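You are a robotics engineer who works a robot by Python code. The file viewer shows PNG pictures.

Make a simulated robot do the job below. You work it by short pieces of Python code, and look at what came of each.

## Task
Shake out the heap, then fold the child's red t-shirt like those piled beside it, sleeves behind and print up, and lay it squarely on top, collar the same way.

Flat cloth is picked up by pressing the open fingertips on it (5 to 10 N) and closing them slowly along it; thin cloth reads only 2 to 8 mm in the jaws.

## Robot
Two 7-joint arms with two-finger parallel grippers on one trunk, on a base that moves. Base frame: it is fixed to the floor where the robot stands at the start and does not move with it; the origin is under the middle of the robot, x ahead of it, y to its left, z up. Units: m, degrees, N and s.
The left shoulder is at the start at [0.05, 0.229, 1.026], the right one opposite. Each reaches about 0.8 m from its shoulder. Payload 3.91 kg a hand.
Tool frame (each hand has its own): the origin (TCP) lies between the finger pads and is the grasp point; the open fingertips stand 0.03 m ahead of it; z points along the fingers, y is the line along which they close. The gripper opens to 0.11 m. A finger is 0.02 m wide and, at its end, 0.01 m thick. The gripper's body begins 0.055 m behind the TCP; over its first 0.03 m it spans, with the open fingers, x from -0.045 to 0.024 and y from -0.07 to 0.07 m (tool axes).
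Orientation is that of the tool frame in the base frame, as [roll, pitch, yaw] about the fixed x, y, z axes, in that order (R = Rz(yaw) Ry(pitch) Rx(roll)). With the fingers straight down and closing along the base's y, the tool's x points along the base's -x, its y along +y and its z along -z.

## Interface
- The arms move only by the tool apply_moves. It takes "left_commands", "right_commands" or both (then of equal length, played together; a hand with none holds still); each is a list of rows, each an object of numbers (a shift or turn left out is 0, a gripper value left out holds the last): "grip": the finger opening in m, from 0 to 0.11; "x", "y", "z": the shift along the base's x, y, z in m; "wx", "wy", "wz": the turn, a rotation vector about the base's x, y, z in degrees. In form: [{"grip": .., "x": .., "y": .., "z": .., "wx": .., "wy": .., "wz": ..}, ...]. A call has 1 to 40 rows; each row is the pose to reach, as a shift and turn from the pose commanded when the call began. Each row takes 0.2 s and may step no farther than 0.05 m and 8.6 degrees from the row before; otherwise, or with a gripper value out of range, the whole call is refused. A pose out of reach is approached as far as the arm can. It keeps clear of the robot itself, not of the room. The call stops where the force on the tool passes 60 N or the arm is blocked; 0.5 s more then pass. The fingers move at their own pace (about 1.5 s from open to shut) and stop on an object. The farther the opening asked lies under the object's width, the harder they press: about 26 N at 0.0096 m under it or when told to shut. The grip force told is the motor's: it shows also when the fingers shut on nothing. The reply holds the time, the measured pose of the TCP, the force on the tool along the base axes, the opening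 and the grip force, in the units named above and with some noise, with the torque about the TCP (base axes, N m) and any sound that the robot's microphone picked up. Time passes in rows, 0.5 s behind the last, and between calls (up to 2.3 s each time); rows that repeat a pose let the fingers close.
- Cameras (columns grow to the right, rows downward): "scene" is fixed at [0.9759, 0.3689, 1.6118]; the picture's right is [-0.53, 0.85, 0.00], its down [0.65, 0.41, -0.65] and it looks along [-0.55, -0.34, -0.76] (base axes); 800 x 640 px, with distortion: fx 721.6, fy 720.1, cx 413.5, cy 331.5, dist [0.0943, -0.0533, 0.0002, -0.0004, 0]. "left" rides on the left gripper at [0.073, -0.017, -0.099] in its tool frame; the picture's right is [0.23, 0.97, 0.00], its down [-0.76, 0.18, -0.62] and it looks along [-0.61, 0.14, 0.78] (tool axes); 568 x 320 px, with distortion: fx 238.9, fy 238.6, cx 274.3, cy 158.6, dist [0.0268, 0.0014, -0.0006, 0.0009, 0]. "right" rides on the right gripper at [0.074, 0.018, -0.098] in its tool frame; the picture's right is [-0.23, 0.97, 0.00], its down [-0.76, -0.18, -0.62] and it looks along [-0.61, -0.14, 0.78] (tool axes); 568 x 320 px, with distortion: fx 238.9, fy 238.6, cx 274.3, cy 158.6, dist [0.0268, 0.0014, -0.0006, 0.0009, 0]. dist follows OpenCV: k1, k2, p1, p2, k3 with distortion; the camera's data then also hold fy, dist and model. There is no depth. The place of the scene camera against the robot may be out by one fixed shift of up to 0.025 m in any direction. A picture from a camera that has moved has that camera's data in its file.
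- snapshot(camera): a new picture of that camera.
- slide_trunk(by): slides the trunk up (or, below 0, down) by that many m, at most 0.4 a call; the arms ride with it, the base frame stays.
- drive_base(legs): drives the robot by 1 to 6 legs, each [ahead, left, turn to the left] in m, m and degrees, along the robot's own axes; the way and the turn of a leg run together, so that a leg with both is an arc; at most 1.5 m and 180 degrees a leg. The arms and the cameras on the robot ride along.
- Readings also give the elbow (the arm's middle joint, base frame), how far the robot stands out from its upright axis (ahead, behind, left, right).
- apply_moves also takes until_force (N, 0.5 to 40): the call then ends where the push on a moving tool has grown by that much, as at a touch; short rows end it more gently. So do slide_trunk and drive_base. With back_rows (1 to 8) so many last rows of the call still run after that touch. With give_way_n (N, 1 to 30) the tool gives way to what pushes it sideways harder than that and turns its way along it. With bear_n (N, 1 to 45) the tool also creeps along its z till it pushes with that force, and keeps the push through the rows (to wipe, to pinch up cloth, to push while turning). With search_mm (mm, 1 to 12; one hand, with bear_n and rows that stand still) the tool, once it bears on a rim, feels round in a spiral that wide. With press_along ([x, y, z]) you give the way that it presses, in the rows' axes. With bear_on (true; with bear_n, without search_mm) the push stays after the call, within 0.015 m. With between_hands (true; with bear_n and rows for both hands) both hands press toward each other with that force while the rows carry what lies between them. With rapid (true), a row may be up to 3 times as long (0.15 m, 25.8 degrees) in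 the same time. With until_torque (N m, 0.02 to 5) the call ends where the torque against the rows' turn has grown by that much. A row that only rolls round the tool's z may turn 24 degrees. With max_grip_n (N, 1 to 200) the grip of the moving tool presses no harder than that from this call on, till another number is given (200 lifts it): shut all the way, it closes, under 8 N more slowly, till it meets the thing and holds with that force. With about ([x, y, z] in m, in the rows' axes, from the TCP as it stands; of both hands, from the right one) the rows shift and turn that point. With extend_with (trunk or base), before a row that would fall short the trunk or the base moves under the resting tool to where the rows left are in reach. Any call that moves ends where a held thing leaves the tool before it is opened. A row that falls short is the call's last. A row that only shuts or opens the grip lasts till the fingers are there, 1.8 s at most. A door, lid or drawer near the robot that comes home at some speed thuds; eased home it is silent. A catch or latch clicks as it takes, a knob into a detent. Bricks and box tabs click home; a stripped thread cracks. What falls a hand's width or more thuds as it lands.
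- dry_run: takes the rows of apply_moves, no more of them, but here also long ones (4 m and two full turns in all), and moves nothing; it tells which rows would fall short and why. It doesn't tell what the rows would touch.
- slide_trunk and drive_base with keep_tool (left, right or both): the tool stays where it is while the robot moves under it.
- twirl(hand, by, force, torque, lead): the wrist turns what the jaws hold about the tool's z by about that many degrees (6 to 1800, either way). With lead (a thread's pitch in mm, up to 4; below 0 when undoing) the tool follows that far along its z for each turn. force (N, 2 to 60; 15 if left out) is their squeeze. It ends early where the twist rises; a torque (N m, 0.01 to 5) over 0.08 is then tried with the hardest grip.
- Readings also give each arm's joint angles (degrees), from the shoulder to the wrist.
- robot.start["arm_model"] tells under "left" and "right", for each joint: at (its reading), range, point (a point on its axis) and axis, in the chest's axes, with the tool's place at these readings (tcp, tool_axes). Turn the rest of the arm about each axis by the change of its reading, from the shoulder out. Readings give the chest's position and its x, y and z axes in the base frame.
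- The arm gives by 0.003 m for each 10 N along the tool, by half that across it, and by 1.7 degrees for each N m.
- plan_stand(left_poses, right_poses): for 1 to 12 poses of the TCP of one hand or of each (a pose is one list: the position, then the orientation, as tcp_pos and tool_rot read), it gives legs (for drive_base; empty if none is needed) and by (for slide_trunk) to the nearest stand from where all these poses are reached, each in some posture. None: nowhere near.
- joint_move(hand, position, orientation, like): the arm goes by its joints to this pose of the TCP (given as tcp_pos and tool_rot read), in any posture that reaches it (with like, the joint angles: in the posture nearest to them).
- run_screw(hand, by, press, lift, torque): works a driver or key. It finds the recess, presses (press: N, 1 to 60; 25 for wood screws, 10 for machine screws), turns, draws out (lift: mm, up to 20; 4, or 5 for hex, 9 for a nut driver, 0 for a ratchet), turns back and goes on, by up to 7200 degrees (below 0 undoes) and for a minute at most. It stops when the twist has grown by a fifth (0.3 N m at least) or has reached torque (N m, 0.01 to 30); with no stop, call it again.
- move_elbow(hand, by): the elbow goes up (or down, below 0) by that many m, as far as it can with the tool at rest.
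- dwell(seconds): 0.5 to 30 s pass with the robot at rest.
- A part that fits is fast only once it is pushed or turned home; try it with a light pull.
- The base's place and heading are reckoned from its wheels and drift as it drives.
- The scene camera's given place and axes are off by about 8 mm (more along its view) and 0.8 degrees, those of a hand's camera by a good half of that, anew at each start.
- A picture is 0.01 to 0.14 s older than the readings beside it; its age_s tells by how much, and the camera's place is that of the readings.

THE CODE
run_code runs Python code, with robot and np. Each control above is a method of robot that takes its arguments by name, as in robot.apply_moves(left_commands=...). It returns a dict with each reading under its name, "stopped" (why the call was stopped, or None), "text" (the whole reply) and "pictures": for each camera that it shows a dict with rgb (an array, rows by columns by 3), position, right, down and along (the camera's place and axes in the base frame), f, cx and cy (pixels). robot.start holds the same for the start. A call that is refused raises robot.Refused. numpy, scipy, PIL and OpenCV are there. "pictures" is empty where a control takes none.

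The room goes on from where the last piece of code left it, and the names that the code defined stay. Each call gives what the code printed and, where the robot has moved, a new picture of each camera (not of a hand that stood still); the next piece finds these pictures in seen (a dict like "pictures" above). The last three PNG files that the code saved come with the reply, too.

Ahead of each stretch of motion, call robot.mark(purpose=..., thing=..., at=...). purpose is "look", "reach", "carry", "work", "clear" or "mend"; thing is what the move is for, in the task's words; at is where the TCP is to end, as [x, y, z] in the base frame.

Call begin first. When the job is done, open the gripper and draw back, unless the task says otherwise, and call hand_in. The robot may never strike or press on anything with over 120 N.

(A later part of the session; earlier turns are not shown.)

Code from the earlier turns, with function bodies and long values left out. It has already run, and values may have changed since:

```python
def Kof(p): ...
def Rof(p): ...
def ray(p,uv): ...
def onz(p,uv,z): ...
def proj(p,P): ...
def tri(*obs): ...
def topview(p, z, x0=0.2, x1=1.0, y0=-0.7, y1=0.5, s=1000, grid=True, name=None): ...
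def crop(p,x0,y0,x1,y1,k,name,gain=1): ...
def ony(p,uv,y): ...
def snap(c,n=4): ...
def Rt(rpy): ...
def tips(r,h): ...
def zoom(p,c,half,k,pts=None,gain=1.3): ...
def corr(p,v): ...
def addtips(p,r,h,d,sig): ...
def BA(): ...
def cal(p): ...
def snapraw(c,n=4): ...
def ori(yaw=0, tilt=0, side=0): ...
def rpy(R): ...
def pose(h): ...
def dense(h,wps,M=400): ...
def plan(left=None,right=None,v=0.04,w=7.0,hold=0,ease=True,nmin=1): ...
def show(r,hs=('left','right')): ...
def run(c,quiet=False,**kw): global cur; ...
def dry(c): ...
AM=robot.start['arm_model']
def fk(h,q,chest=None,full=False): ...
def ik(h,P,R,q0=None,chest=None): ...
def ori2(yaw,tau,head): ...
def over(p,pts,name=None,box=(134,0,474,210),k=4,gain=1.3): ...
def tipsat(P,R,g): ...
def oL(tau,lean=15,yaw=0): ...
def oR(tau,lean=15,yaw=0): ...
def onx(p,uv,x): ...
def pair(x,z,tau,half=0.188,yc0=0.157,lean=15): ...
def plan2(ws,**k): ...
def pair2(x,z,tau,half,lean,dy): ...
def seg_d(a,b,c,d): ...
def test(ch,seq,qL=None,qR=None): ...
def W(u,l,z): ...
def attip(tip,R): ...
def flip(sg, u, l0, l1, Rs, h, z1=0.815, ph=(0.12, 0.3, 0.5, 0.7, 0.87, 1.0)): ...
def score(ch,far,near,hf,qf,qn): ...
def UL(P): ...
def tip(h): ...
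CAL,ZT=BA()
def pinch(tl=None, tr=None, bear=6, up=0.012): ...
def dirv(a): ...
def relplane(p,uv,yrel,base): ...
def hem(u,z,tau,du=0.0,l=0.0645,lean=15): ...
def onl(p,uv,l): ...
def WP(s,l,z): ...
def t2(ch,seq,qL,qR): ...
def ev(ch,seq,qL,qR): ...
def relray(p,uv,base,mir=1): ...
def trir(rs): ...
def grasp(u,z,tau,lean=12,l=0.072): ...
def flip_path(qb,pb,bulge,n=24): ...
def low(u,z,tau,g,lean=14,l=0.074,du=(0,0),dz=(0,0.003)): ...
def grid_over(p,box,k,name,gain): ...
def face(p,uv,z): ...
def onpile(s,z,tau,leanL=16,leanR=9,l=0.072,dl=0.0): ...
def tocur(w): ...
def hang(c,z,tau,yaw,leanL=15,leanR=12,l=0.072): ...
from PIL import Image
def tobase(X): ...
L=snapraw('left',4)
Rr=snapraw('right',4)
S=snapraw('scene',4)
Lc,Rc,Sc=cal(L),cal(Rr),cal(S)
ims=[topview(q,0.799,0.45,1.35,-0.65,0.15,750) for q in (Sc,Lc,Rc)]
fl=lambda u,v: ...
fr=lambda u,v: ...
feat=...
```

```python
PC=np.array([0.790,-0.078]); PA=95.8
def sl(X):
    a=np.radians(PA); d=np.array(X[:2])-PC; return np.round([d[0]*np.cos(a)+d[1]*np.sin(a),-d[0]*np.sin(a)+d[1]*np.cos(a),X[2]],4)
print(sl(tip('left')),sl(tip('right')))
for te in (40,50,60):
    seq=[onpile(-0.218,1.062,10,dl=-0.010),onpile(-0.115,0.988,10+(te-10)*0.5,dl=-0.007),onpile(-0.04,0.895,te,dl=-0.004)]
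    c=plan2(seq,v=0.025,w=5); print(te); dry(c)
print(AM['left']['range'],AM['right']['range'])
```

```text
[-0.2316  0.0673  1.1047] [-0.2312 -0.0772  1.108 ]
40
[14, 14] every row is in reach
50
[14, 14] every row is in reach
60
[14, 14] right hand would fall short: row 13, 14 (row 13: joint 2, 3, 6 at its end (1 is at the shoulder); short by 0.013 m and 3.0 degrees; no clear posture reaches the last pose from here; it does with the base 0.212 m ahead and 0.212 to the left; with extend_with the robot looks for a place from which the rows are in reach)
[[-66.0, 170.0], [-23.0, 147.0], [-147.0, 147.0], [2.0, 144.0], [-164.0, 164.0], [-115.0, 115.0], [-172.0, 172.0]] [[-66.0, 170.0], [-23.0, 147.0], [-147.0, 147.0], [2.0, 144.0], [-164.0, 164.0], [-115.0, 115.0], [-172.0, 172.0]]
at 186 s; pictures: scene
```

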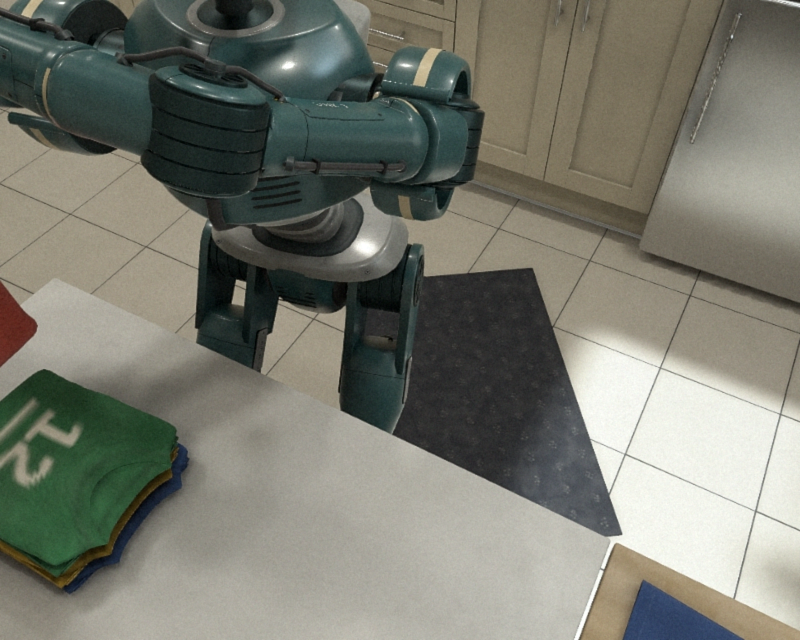

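```python
te=46
seq=[onpile(-0.222,1.060,10,dl=-0.010),onpile(-0.125,0.988,27,dl=-0.008),onpile(-0.055,0.912,te-3,dl=-0.005)]
full=seq+[onpile(-0.035,0.885,te,dl=-0.004),onpile(0.015,0.90,te-4,dl=-0.004),onpile(0.05,0.97,30,dl=-0.004)]
dry(plan2(full,v=0.025,w=5))
c=plan2(seq,v=0.02,w=4); dry(c)
robot.mark(purpose='carry',thing="folded red t-shirt",at=[float(x) for x in full[3][1][0]])
r=run(c)
```

```text
[20, 20] right hand would fall short: row 16, 17, 18, 19 (row 16: joint 2, 6 at its end (1 is at the shoulder); short by 0.016 m and 1.0 degrees; the last pose is in reach with the trunk moved by 0.05 m; with extend_with the robot looks for a place from which the rows are in reach)
[16, 16] every row is in reach
t 189.8 stopped None base [0.3883, -0.1777, 17.3] chest z 1.1462
  left [0.7185, -0.1211, 0.9327] [-135.8, 11.7, -163.1] F [-0.2, -0.2, -0.2] gap 0.0062 gf 22.7 q [84.9, 34.3, -102.5, 128.9, 56.6, -38.5, 102.2] el [0.5781, 0.2839, 1.118]
  right [0.8741, -0.1045, 0.9371] [136.7, 6.5, 0.0] F [-1.2, 0.4, 0.5] gap 0.0057 gf 23.5 q [96.9, -8.4, -122.4, 51.8, 108.0, -111.9, -112.4] el [0.7771, -0.2349, 1.1722]
at 190 s; pictures: scene, right, left
```

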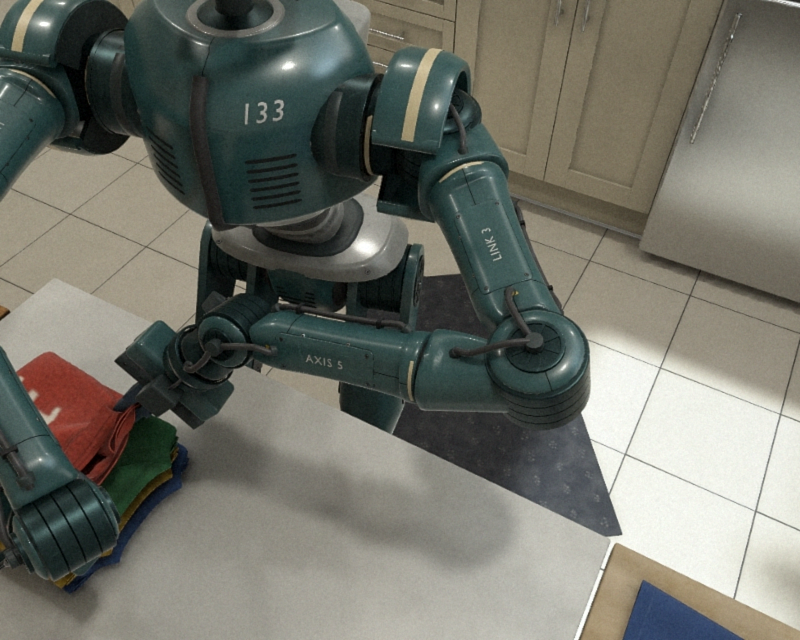

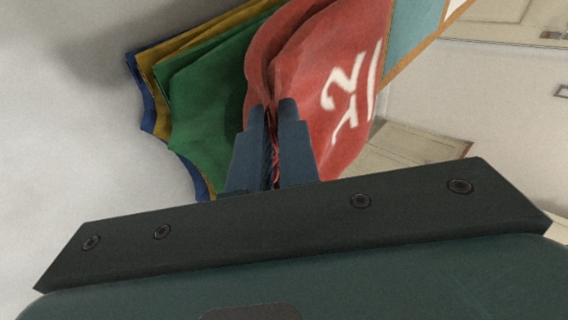

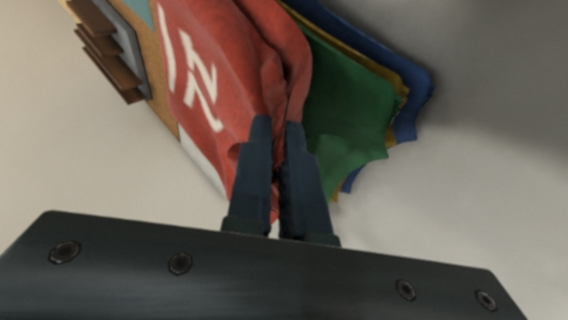

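```python
L2=snapraw('left',4);R2=snapraw('right',4);S2=snapraw('scene',4)
crop(S2,0,300,220,600,4,'c.png',1.3)
crop(L2,120,0,460,250,4,'l.png',1.5);crop(R2,100,0,440,250,4,'r.png',1.3)
for z in (0.87,0.88,0.89): print(z,sl(onz(cal(S2),(50,353),z)))
for z in (0.846,0.855,0.864): print(z,sl(onz(cal(S2),(45,370),z)))
print(sl(tip('left')),sl(tip('right')))
```

```text
0.87 [-0.2402  0.1011  0.87  ]
0.88 [-0.231   0.0967  0.88  ]
0.89 [-0.2219  0.0923  0.89  ]
0.846 [-0.2467  0.0873  0.846 ]
0.855 [-0.2386  0.0837  0.855 ]
0.864 [-0.2306  0.08    0.864 ]
[-0.0553  0.0672  0.9116] [-0.0551 -0.0765  0.9154]
at 190 s; pictures: c.png, l.png, r.png
```

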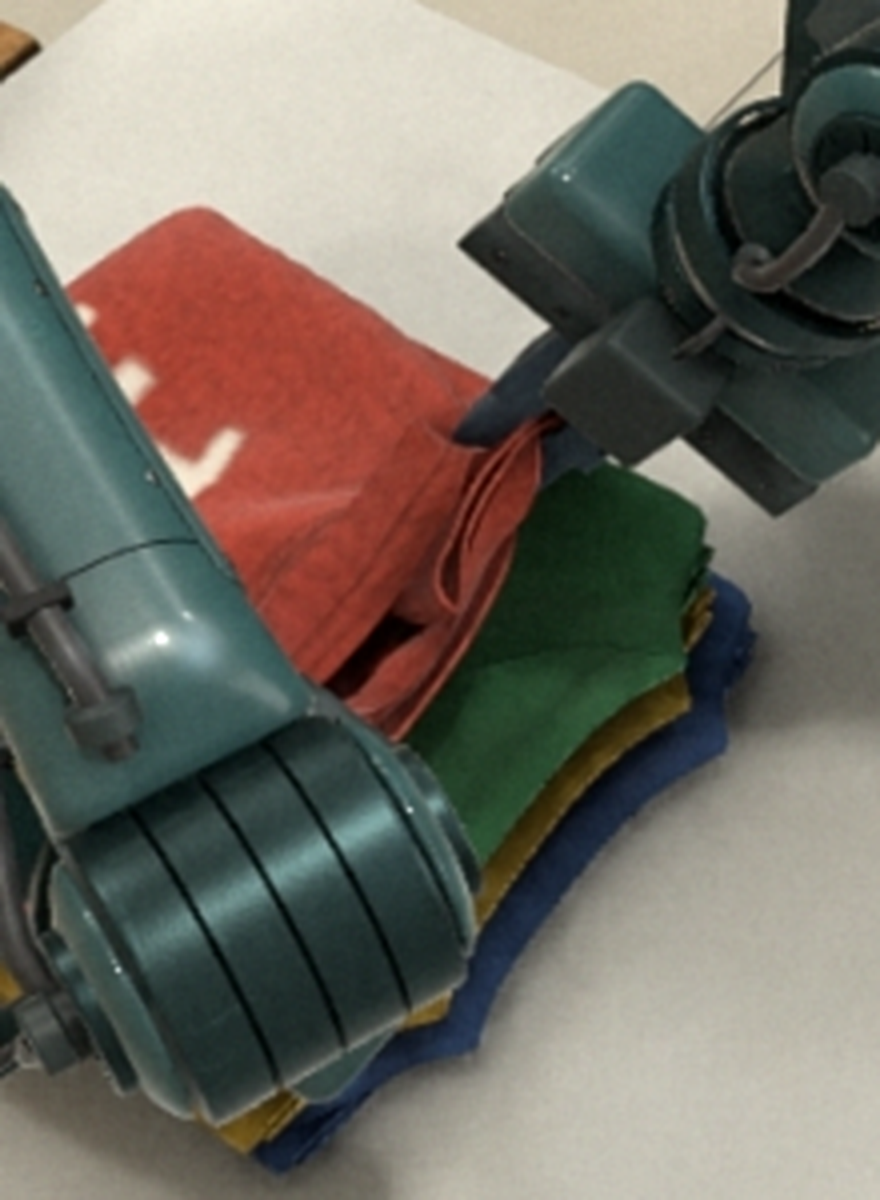

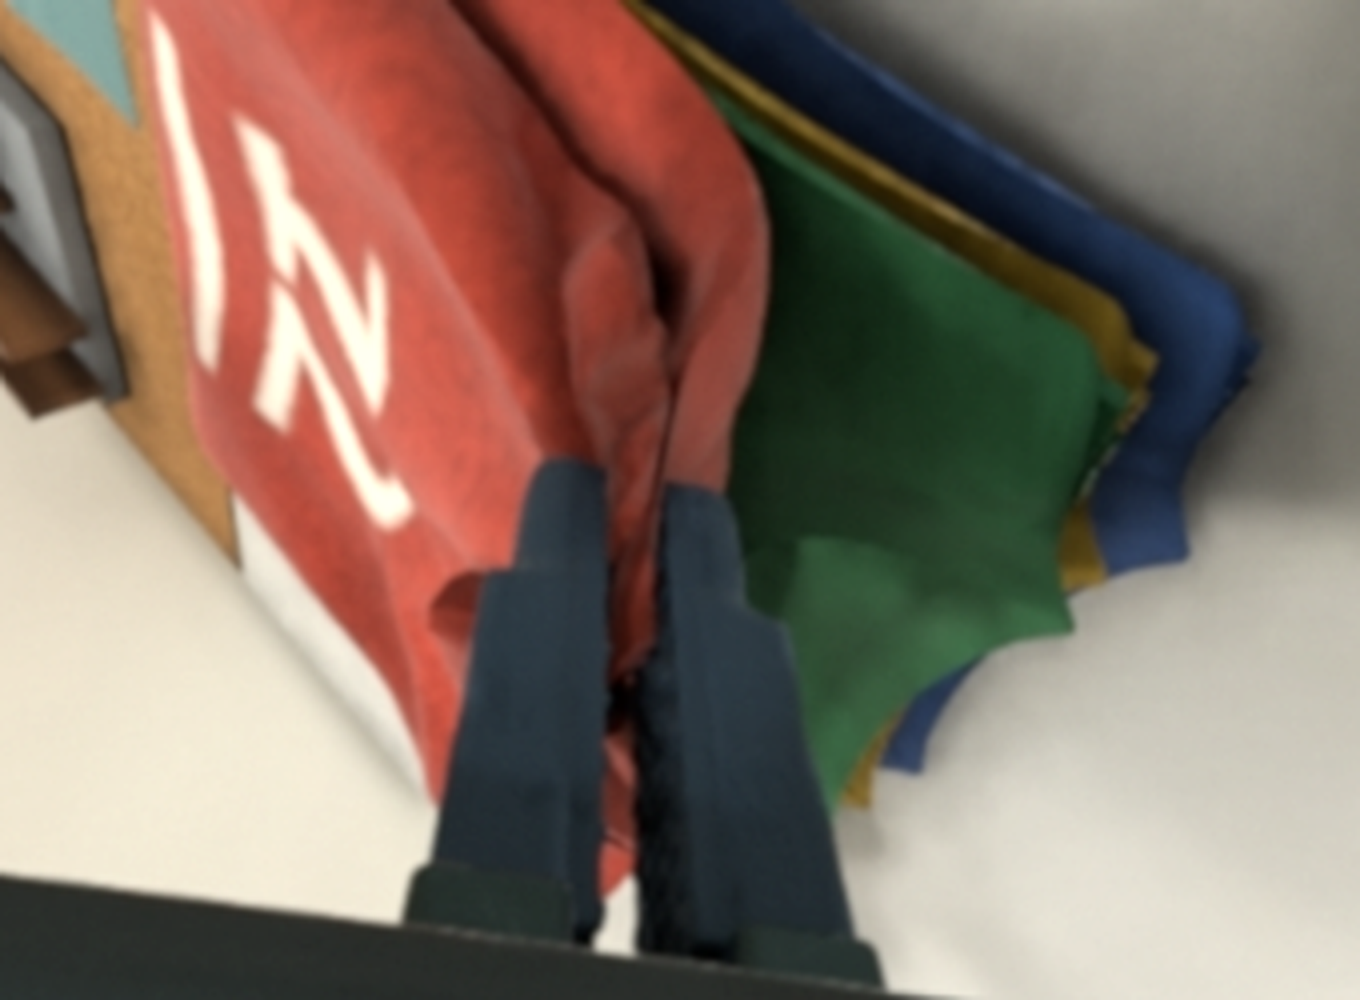

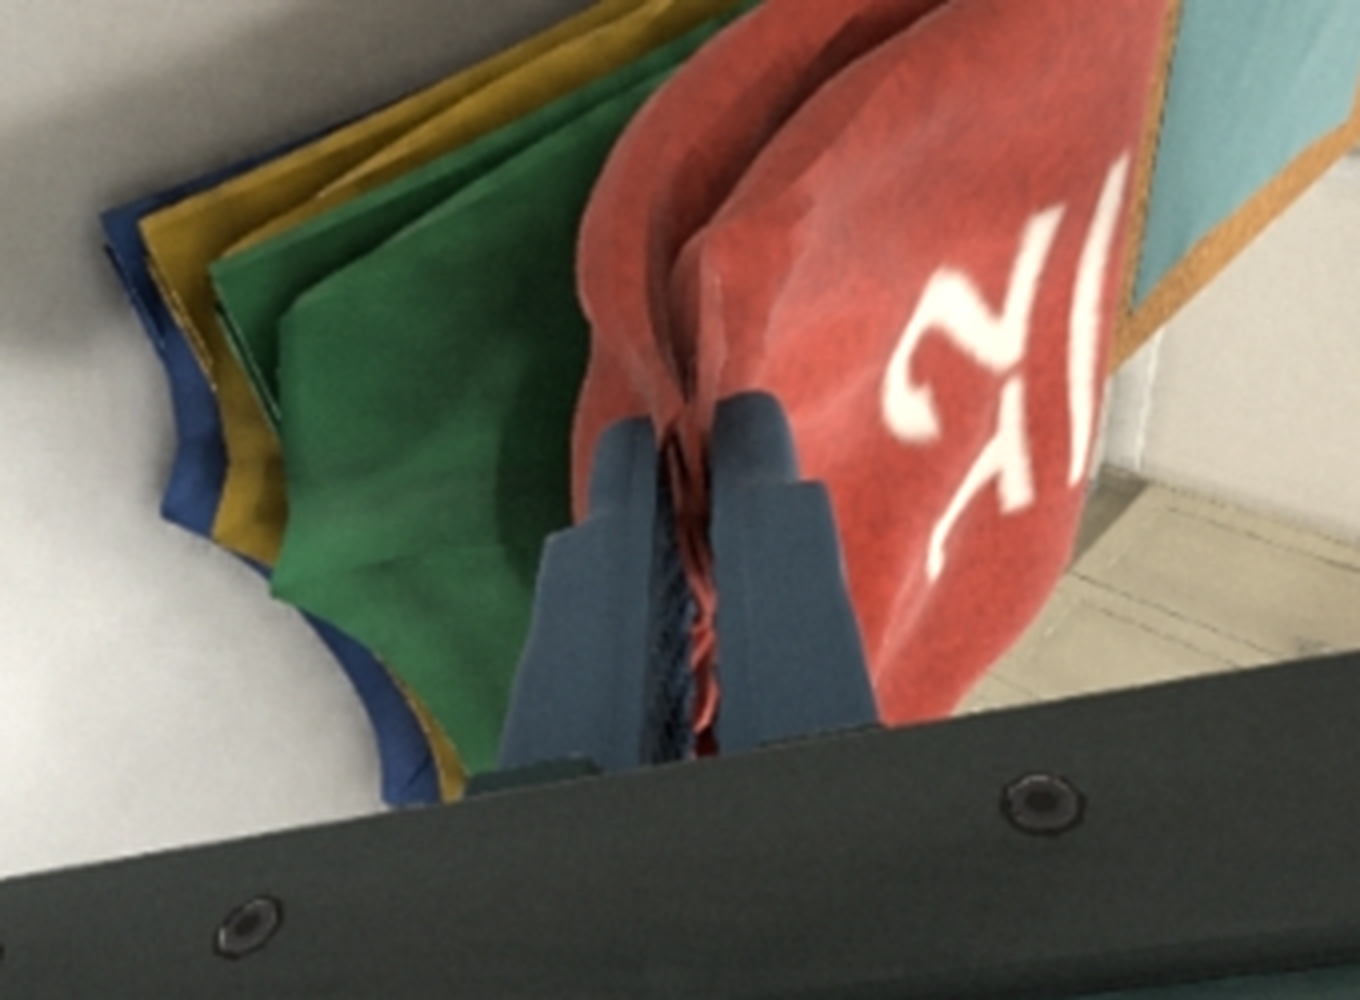

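```python
fl=lambda u,v:np.array([120+u/4-0.375,v/4-0.375]); fr=lambda u,v:np.array([100+u/4-0.375,v/4-0.375]); fs=lambda u,v:np.array([u/4-0.375,300+v/4-0.375])
L2c,R2c,S2c=cal(L2),cal(R2),cal(S2)
def T(n,*o):
    X,e=tri(*o); print(n,sl(X),e)
T('red gap',(L2c,fl(280,282)),(R2c,fr(1015,375)))
T('red 2end',(L2c,fl(270,425)),(R2c,fr(1055,208)))
T('red 1 base end',(L2c,fl(243,122)),(R2c,fr(1018,508)))
T('red bar near',(L2c,fl(157,15)),(R2c,fr(1075,485)))
T('red bar far',(L2c,fl(210,370)),(R2c,fr(1125,155)))
T('blue neck near',(L2c,fl(1188,558)),(R2c,fr(383,803)))
T('blue neck far',(L2c,fl(922,772)),(R2c,fr(162,515)))
T('yellow neck far',(L2c,fl(868,808)),(R2c,fr(215,540)))
T('green neck near L2+L',(L2c,fl(1073,630)),(Lc,np.array([300+1090/6-.42,303/6-.42])))
T('green neck far R2+R',(R2c,fr(272,595)),(Rc,np.array([60+180/6-.42,406/6-.42])))
T('green neck near L2+S',(L2c,fl(1073,630)),(S2c,fs(686,672)))
T('green neck far R2+S',(R2c,fr(272,595)),(Sc,fs(430,975)))
T('green neck far R2+L',(R2c,fr(272,595)),(Lc,np.array([300+728/6-.42,657/6-.42])))
T('green neck near L2+R',(L2c,fl(1073,630)),(Rc,np.array([60+466/6-.42,748/6-.42])))
print('green print earlier', [sl(np.array(x)) for x in ([0.8053,-0.2469,0.8441],[0.8525,-0.2425,0.846])])
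for z in (0.84,0.85,0.86):
    print(z,'green near edge',sl(onz(L2c,fl(1085,340),z)),sl(onz(L2c,fl(800,160),z)),' far edge',sl(onz(R2c,fr(290,305),z)),sl(onz(R2c,fr(640,90),z)))
```

```text
red gap [-0.1955  0.0035  0.8809] [0.0, 0.0]
red 2end [-0.1967 -0.0453  0.8875] [0.0011, 0.0011]
red 1 base end [-0.1921  0.0483  0.8877] [0.0014, 0.0014]
red bar near [-0.219   0.0569  0.891 ] [0.0007, 0.0007]
red bar far [-0.2251 -0.046   0.8896] [0.0008, 0.0008]
blue neck near [0.007  0.0538 0.803 ] [0.0004, 0.0004]
blue neck far [ 0.0041 -0.0548  0.7987] [0.0005, 0.0005]
yellow neck far [ 6.000e-04 -5.610e-02  8.213e-01] [0.0006, 0.0006]
green neck near L2+L [0.0013 0.0587 0.8481] [0.0005, 0.0005]
green neck far R2+R [ 0.0012 -0.0566  0.852 ] [0.0015, 0.0015]
green neck near L2+S [-0.004   0.0477  0.8411] [0.007, 0.007]
green neck far R2+S [ 0.0014 -0.0655  0.8635] [0.0004, 0.0004]
green neck far R2+L [ 0.0019 -0.0505  0.8429] [0.0026, 0.0026]
green neck near L2+R [0.0037 0.0549 0.8459] [0.0023, 0.0023]
green print earlier [array([-0.1696,  0.0018,  0.8441]), array([-0.17  , -0.0456,  0.846 ])]
0.84 green near edge [-0.0294  0.095   0.84  ] [-0.089   0.0901  0.84  ]  far edge [-0.0322 -0.096   0.84  ] [-0.1179 -0.0983  0.84  ]
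0.85 green near edge [-0.0277  0.1001  0.85  ] [-0.0834  0.0955  0.85  ]  far edge [-0.0294 -0.0999  0.85  ] [-0.1101 -0.1021  0.85  ]
0.86 green near edge [-0.026   0.1052  0.86  ] [-0.0778  0.101   0.86  ]  far edge [-0.0266 -0.1039  0.86  ] [-0.1024 -0.106   0.86  ]
at 190 s; pictures: none, as the robot has not moved
```

```python
def G(w,g): return ((w[0][0],w[0][1],g),(w[1][0],w[1][1],g))
for te,tw,tu in ((46,40,28),(46,36,25),(44,38,25),(42,36,22)):
    down=[onpile(-0.039,0.895,te-1,dl=-0.003),onpile(-0.030,0.877,te,dl=-0.002)]
    out=[G(onpile(-0.030,0.877,te,dl=-0.002),0.028),G(onpile(0.005,0.897,tw,dl=-0.002),0.03),G(onpile(0.025,0.96,tu,dl=-0.002),0.04)]
    print(te,tw,tu); dry(plan2(down+out,v=0.015,w=4))
```

```text
46 40 28
[12, 12] every row is in reach
46 36 25
[12, 12] every row is in reach
44 38 25
[12, 12] every row is in reach
42 36 22
[12, 12] every row is in reach
at 190 s; pictures: scene
```

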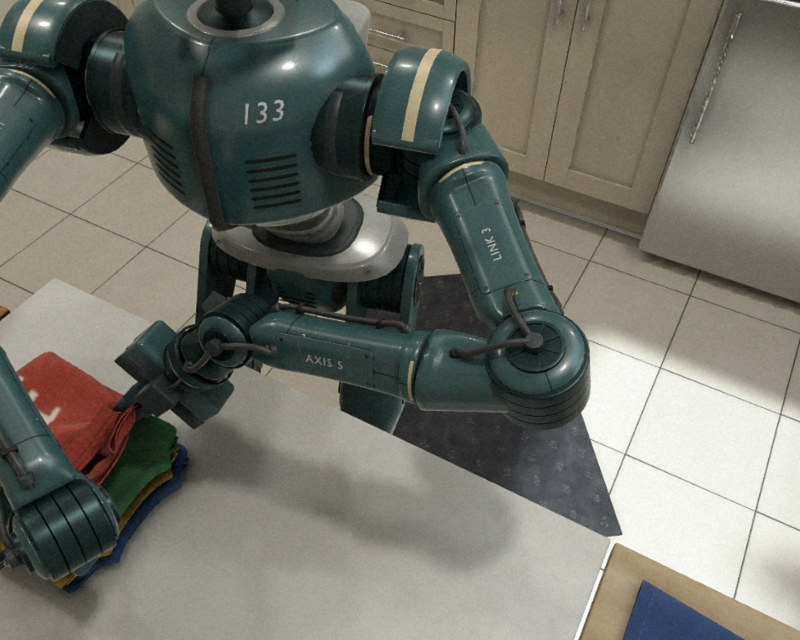

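```python
te=46
down=[onpile(-0.039,0.897,te-1,l=0.0725,dl=-0.003),onpile(-0.029,0.877,te,l=0.073,dl=-0.002)]
c=plan2(down,v=0.01,w=3)
r=run(c)
L3=snapraw('left',4);R3=snapraw('right',4);S3=snapraw('scene',4)
crop(S3,0,300,220,600,4,'c.png',1.3)
crop(L3,120,0,460,250,4,'l.png',1.5);crop(R3,100,0,440,250,4,'r.png',1.3)
print(sl(tip('left')),sl(tip('right')))
```

```text
t 191.5 stopped None base [0.3883, -0.1777, 17.3] chest z 1.147
  left [0.712, -0.0945, 0.8979] [-132.8, 10.9, -162.5] F [0.1, -1.1, 2.3] gap 0.0064 gf 24.3 q [80.5, 40.7, -106.9, 128.1, 53.0, -30.2, 97.2] el [0.5471, 0.3049, 1.1001]
  right [0.8712, -0.0781, 0.9006] [133.7, 6.4, -1.2] F [-0.7, -0.3, 1.4] gap 0.0059 gf 23.2 q [87.7, -18.6, -125.5, 32.7, 104.2, -114.4, -118.3] el [0.7471, -0.19, 1.1238]
[-0.0293  0.071   0.8779] [-0.0296 -0.0758  0.88  ]
at 191 s; pictures: scene, right, left, c.png, l.png, r.png
```

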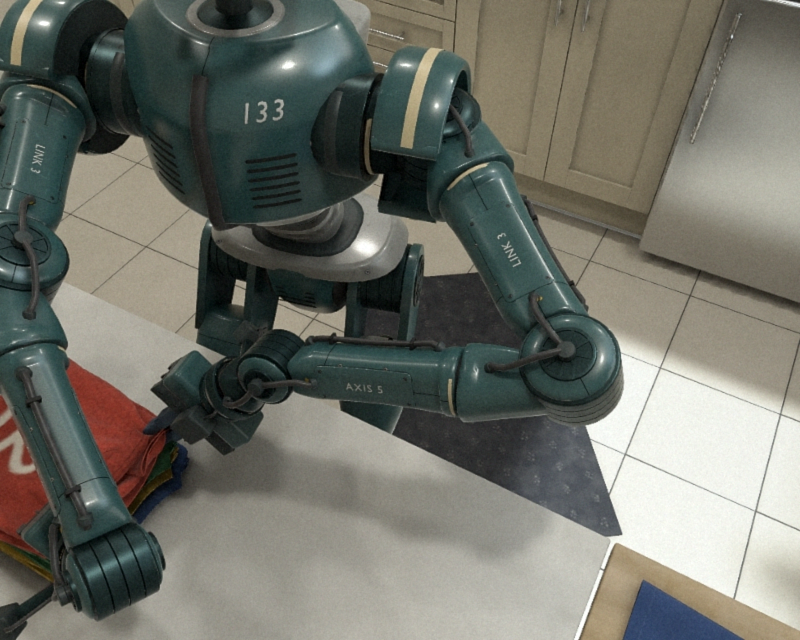

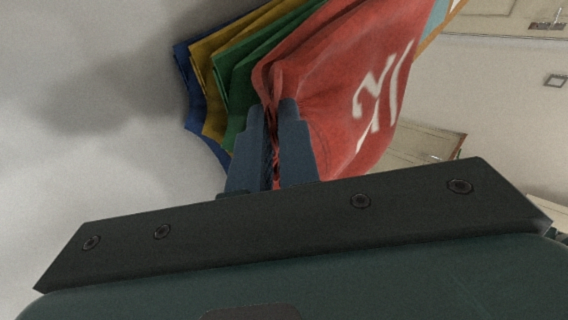

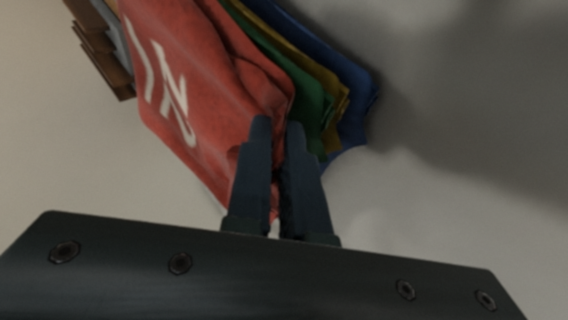

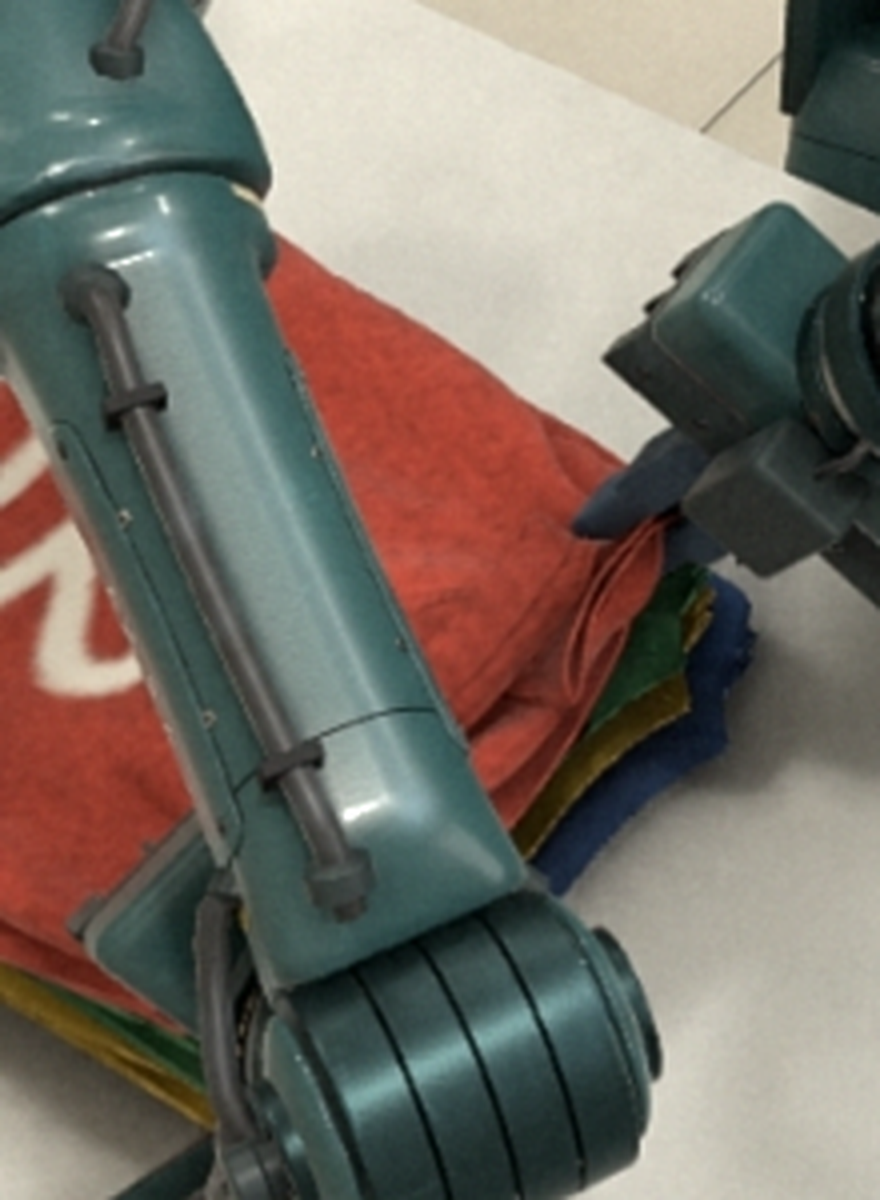

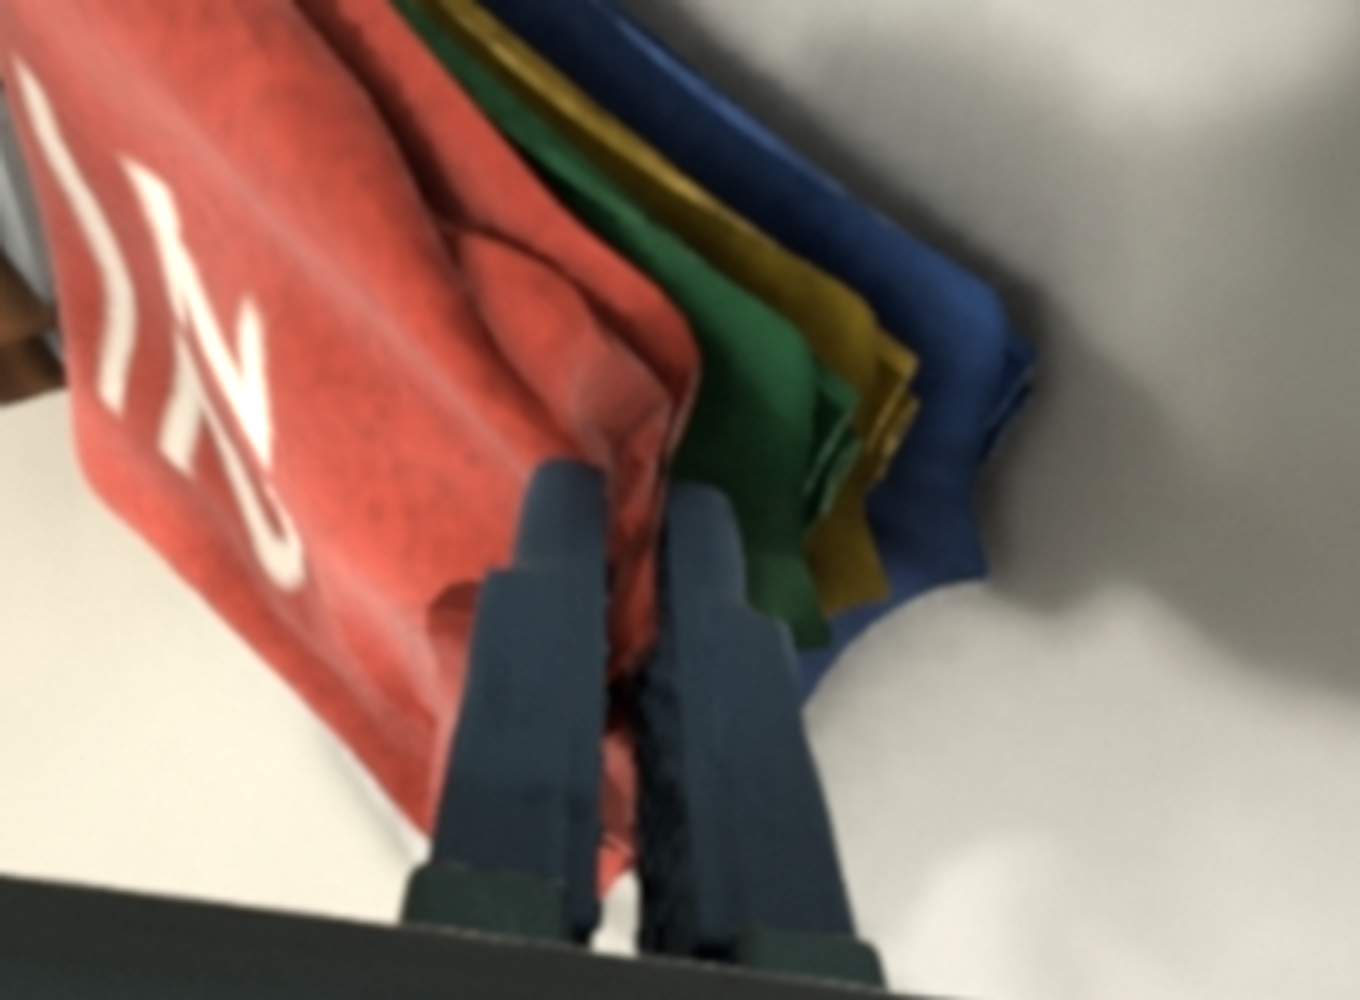

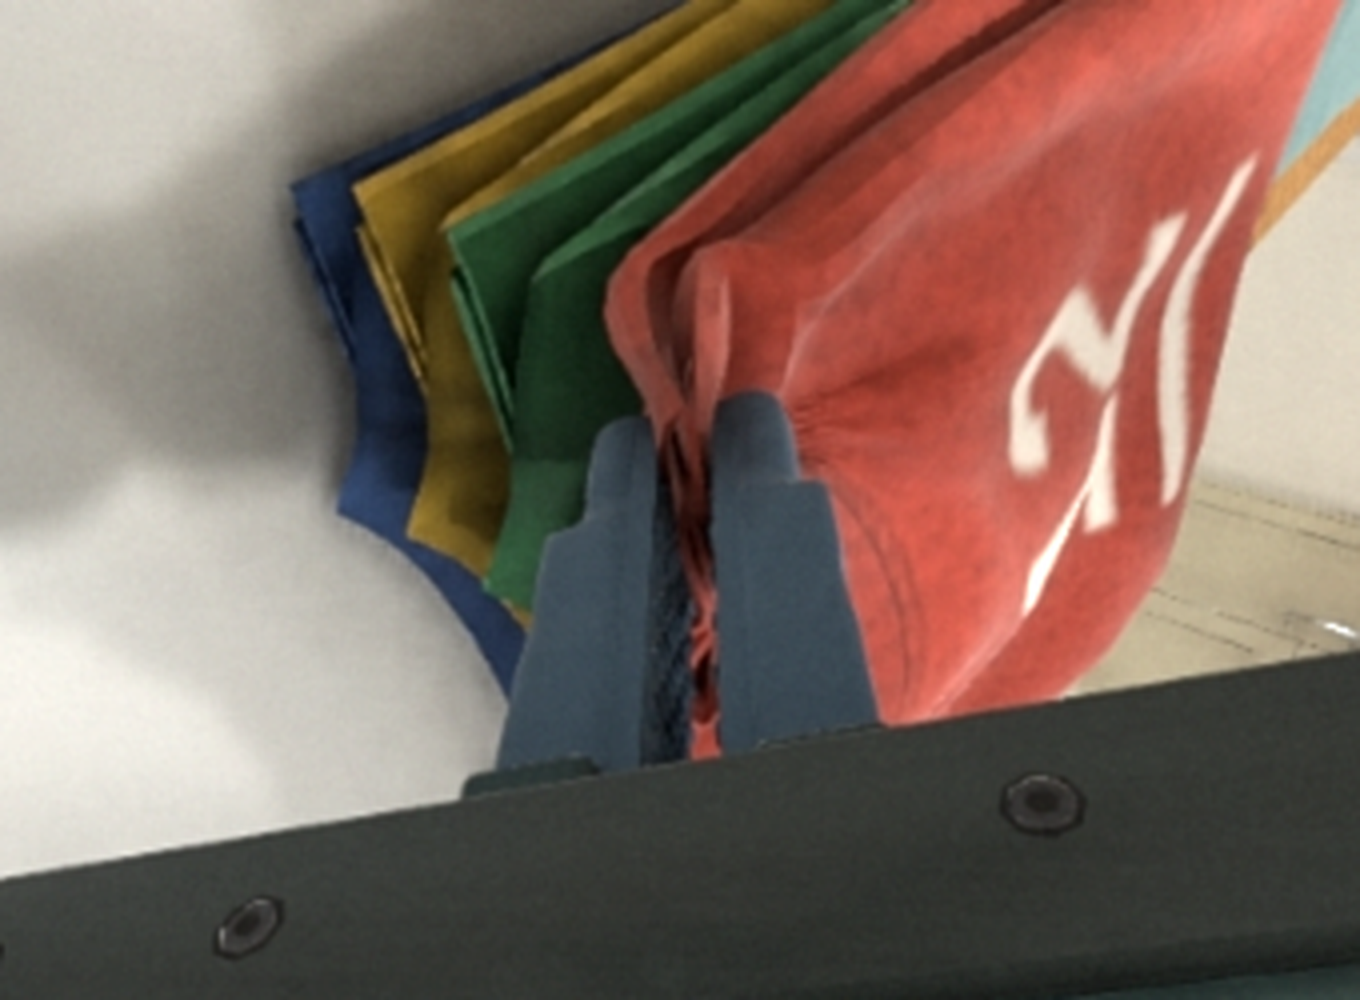

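```python
L3c,R3c,S3c=cal(L3),cal(R3),cal(S3)
T('red 2end',(L3c,fl(178,470)),(R3c,fr(1175,215)))
T('red 1 base end',(L3c,fl(130,160)),(R3c,fr(1098,528)))
T('red bar near',(L3c,fl(22,65)),(R3c,fr(1170,500)))
T('red bar far',(L3c,fl(113,412)),(R3c,fr(1252,160)))
T('red 1 flag',(L3c,fl(250,300)),(R3c,fr(1028,612)))
T('green neck near L3+L',(L3c,fl(830,645)),(Lc,np.array([300+1090/6-.42,303/6-.42])))
T('green neck far R3+R',(R3c,fr(485,590)),(Rc,np.array([60+180/6-.42,406/6-.42])))
for h in('left','right'):
    p_,R_=pose(h); print(h,np.round(R_,2))
```

```text
red 2end [-0.1705 -0.0457  0.8891] [0.0006, 0.0006]
red 1 base end [-0.1665  0.0485  0.8856] [0.0018, 0.0018]
red bar near [-0.1928  0.0543  0.8945] [0.001, 0.001]
red bar far [-0.1983 -0.0456  0.894 ] [0.0002, 0.0002]
red 1 flag [-0.1239  0.0454  0.8852] [0.0, 0.0]
green neck near L3+L [8.000e-04 5.880e-02 8.496e-01] [0.0011, 0.0011]
green neck far R3+R [ 0.0011 -0.0569  0.8515] [0.002, 0.002]
left [[-0.94 -0.07  0.34]
 [-0.3   0.69 -0.66]
 [-0.19 -0.72 -0.67]]
right [[ 0.99  0.07 -0.09]
 [-0.02 -0.69 -0.72]
 [-0.11  0.72 -0.69]]
at 191 s; pictures: none, as the robot has not moved
```

```python
kw=dict(l=0.073,dl=-0.002)
o1=G(onpile(-0.032,0.886,46,**kw),0.026)
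o2=G(onpile(0.006,0.897,41,**kw),0.028)
o3=G(onpile(0.028,0.94,31,**kw),0.034)
c=plan2([o1,o2,o3],v=0.012,w=3)
c0=plan2([o1],v=0.012,w=3,nmin=2,hold=1)
# open first (3 rows), then the withdrawal rows that lie beyond o1
for h in('left_commands','right_commands'):
    for x in c0[h]: x['grip']=0.026
    k=[i for i,x in enumerate(c[h]) if x['grip']>=0.026][0]
    c[h]=c0[h]+c[h][k:]
print([ (round(x['y'],4),round(x['z'],4),round(x['grip'],3)) for x in c['left_commands']])
dry(c)
```

```text
[(-0.0014, 0.0041, 0.026), (-0.0027, 0.0081, 0.026), (-0.0027, 0.0081, 0.026), (-0.0002, 0.0112, 0.026), (0.0108, 0.0143, 0.027), (0.0244, 0.0171, 0.027), (0.0337, 0.0213, 0.028), (0.0393, 0.0279, 0.029), (0.0443, 0.0368, 0.031), (0.0483, 0.0477, 0.032), (0.0507, 0.0601, 0.033), (0.0511, 0.0668, 0.034)]
[12, 12] every row is in reach
at 191 s; pictures: scene
```

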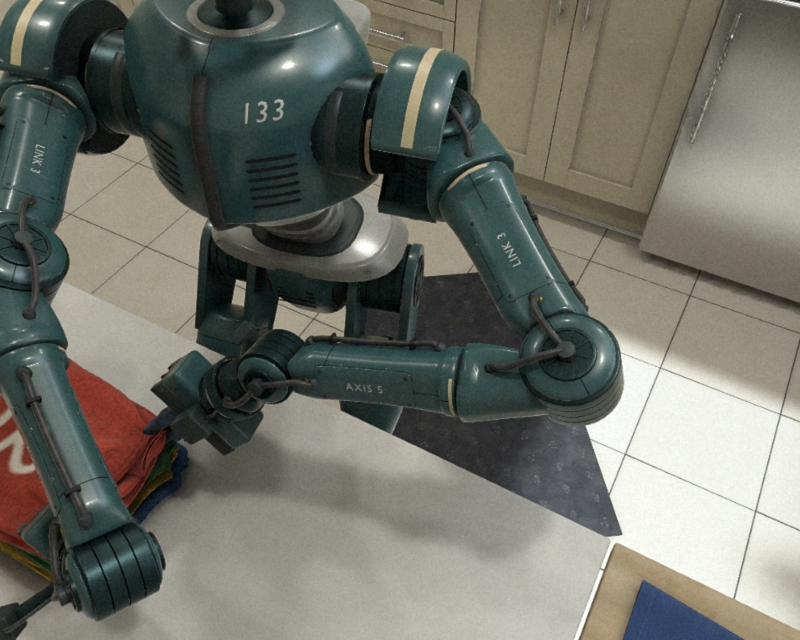

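```python
for h in('left_commands','right_commands'):
    c[h]=[dict(x) for x in c[h][:3]+c[h][2:]]
    for x in c[h]: x['grip']=0.028
robot.mark(purpose='clear',thing="folded red t-shirt",at=[float(x) for x in o3[1][0]])
r=run(c)
L4=snapraw('left',4);R4=snapraw('right',4);S4=snapraw('scene',4)
crop(S4,0,300,220,600,4,'c.png',1.3)
crop(L4,80,0,420,250,4,'l.png',1.5);crop(R4,140,0,480,250,4,'r.png',1.3)
```

```text
t 195.2 stopped None base [0.3883, -0.1777, 17.3] chest z 1.147
  left [0.7066, -0.043, 0.9637] [-148.0, 13.9, -165.8] F [0.0, 0.2, -0.1] gap 0.0276 gf 0.0 q [100.8, 44.4, -107.4, 134.0, 75.5, -44.9, 88.2] el [0.532, 0.3161, 1.1848]
  right [0.864, -0.0266, 0.9672] [148.7, 7.5, 1.5] F [-0.7, 0.4, 0.0] gap 0.0279 gf 0.1 q [97.4, -17.6, -117.1, 36.4, 111.1, -110.4, -117.5] el [0.7489, -0.193, 1.1761]
at 195 s; pictures: scene, right, left, c.png, l.png, r.png
```

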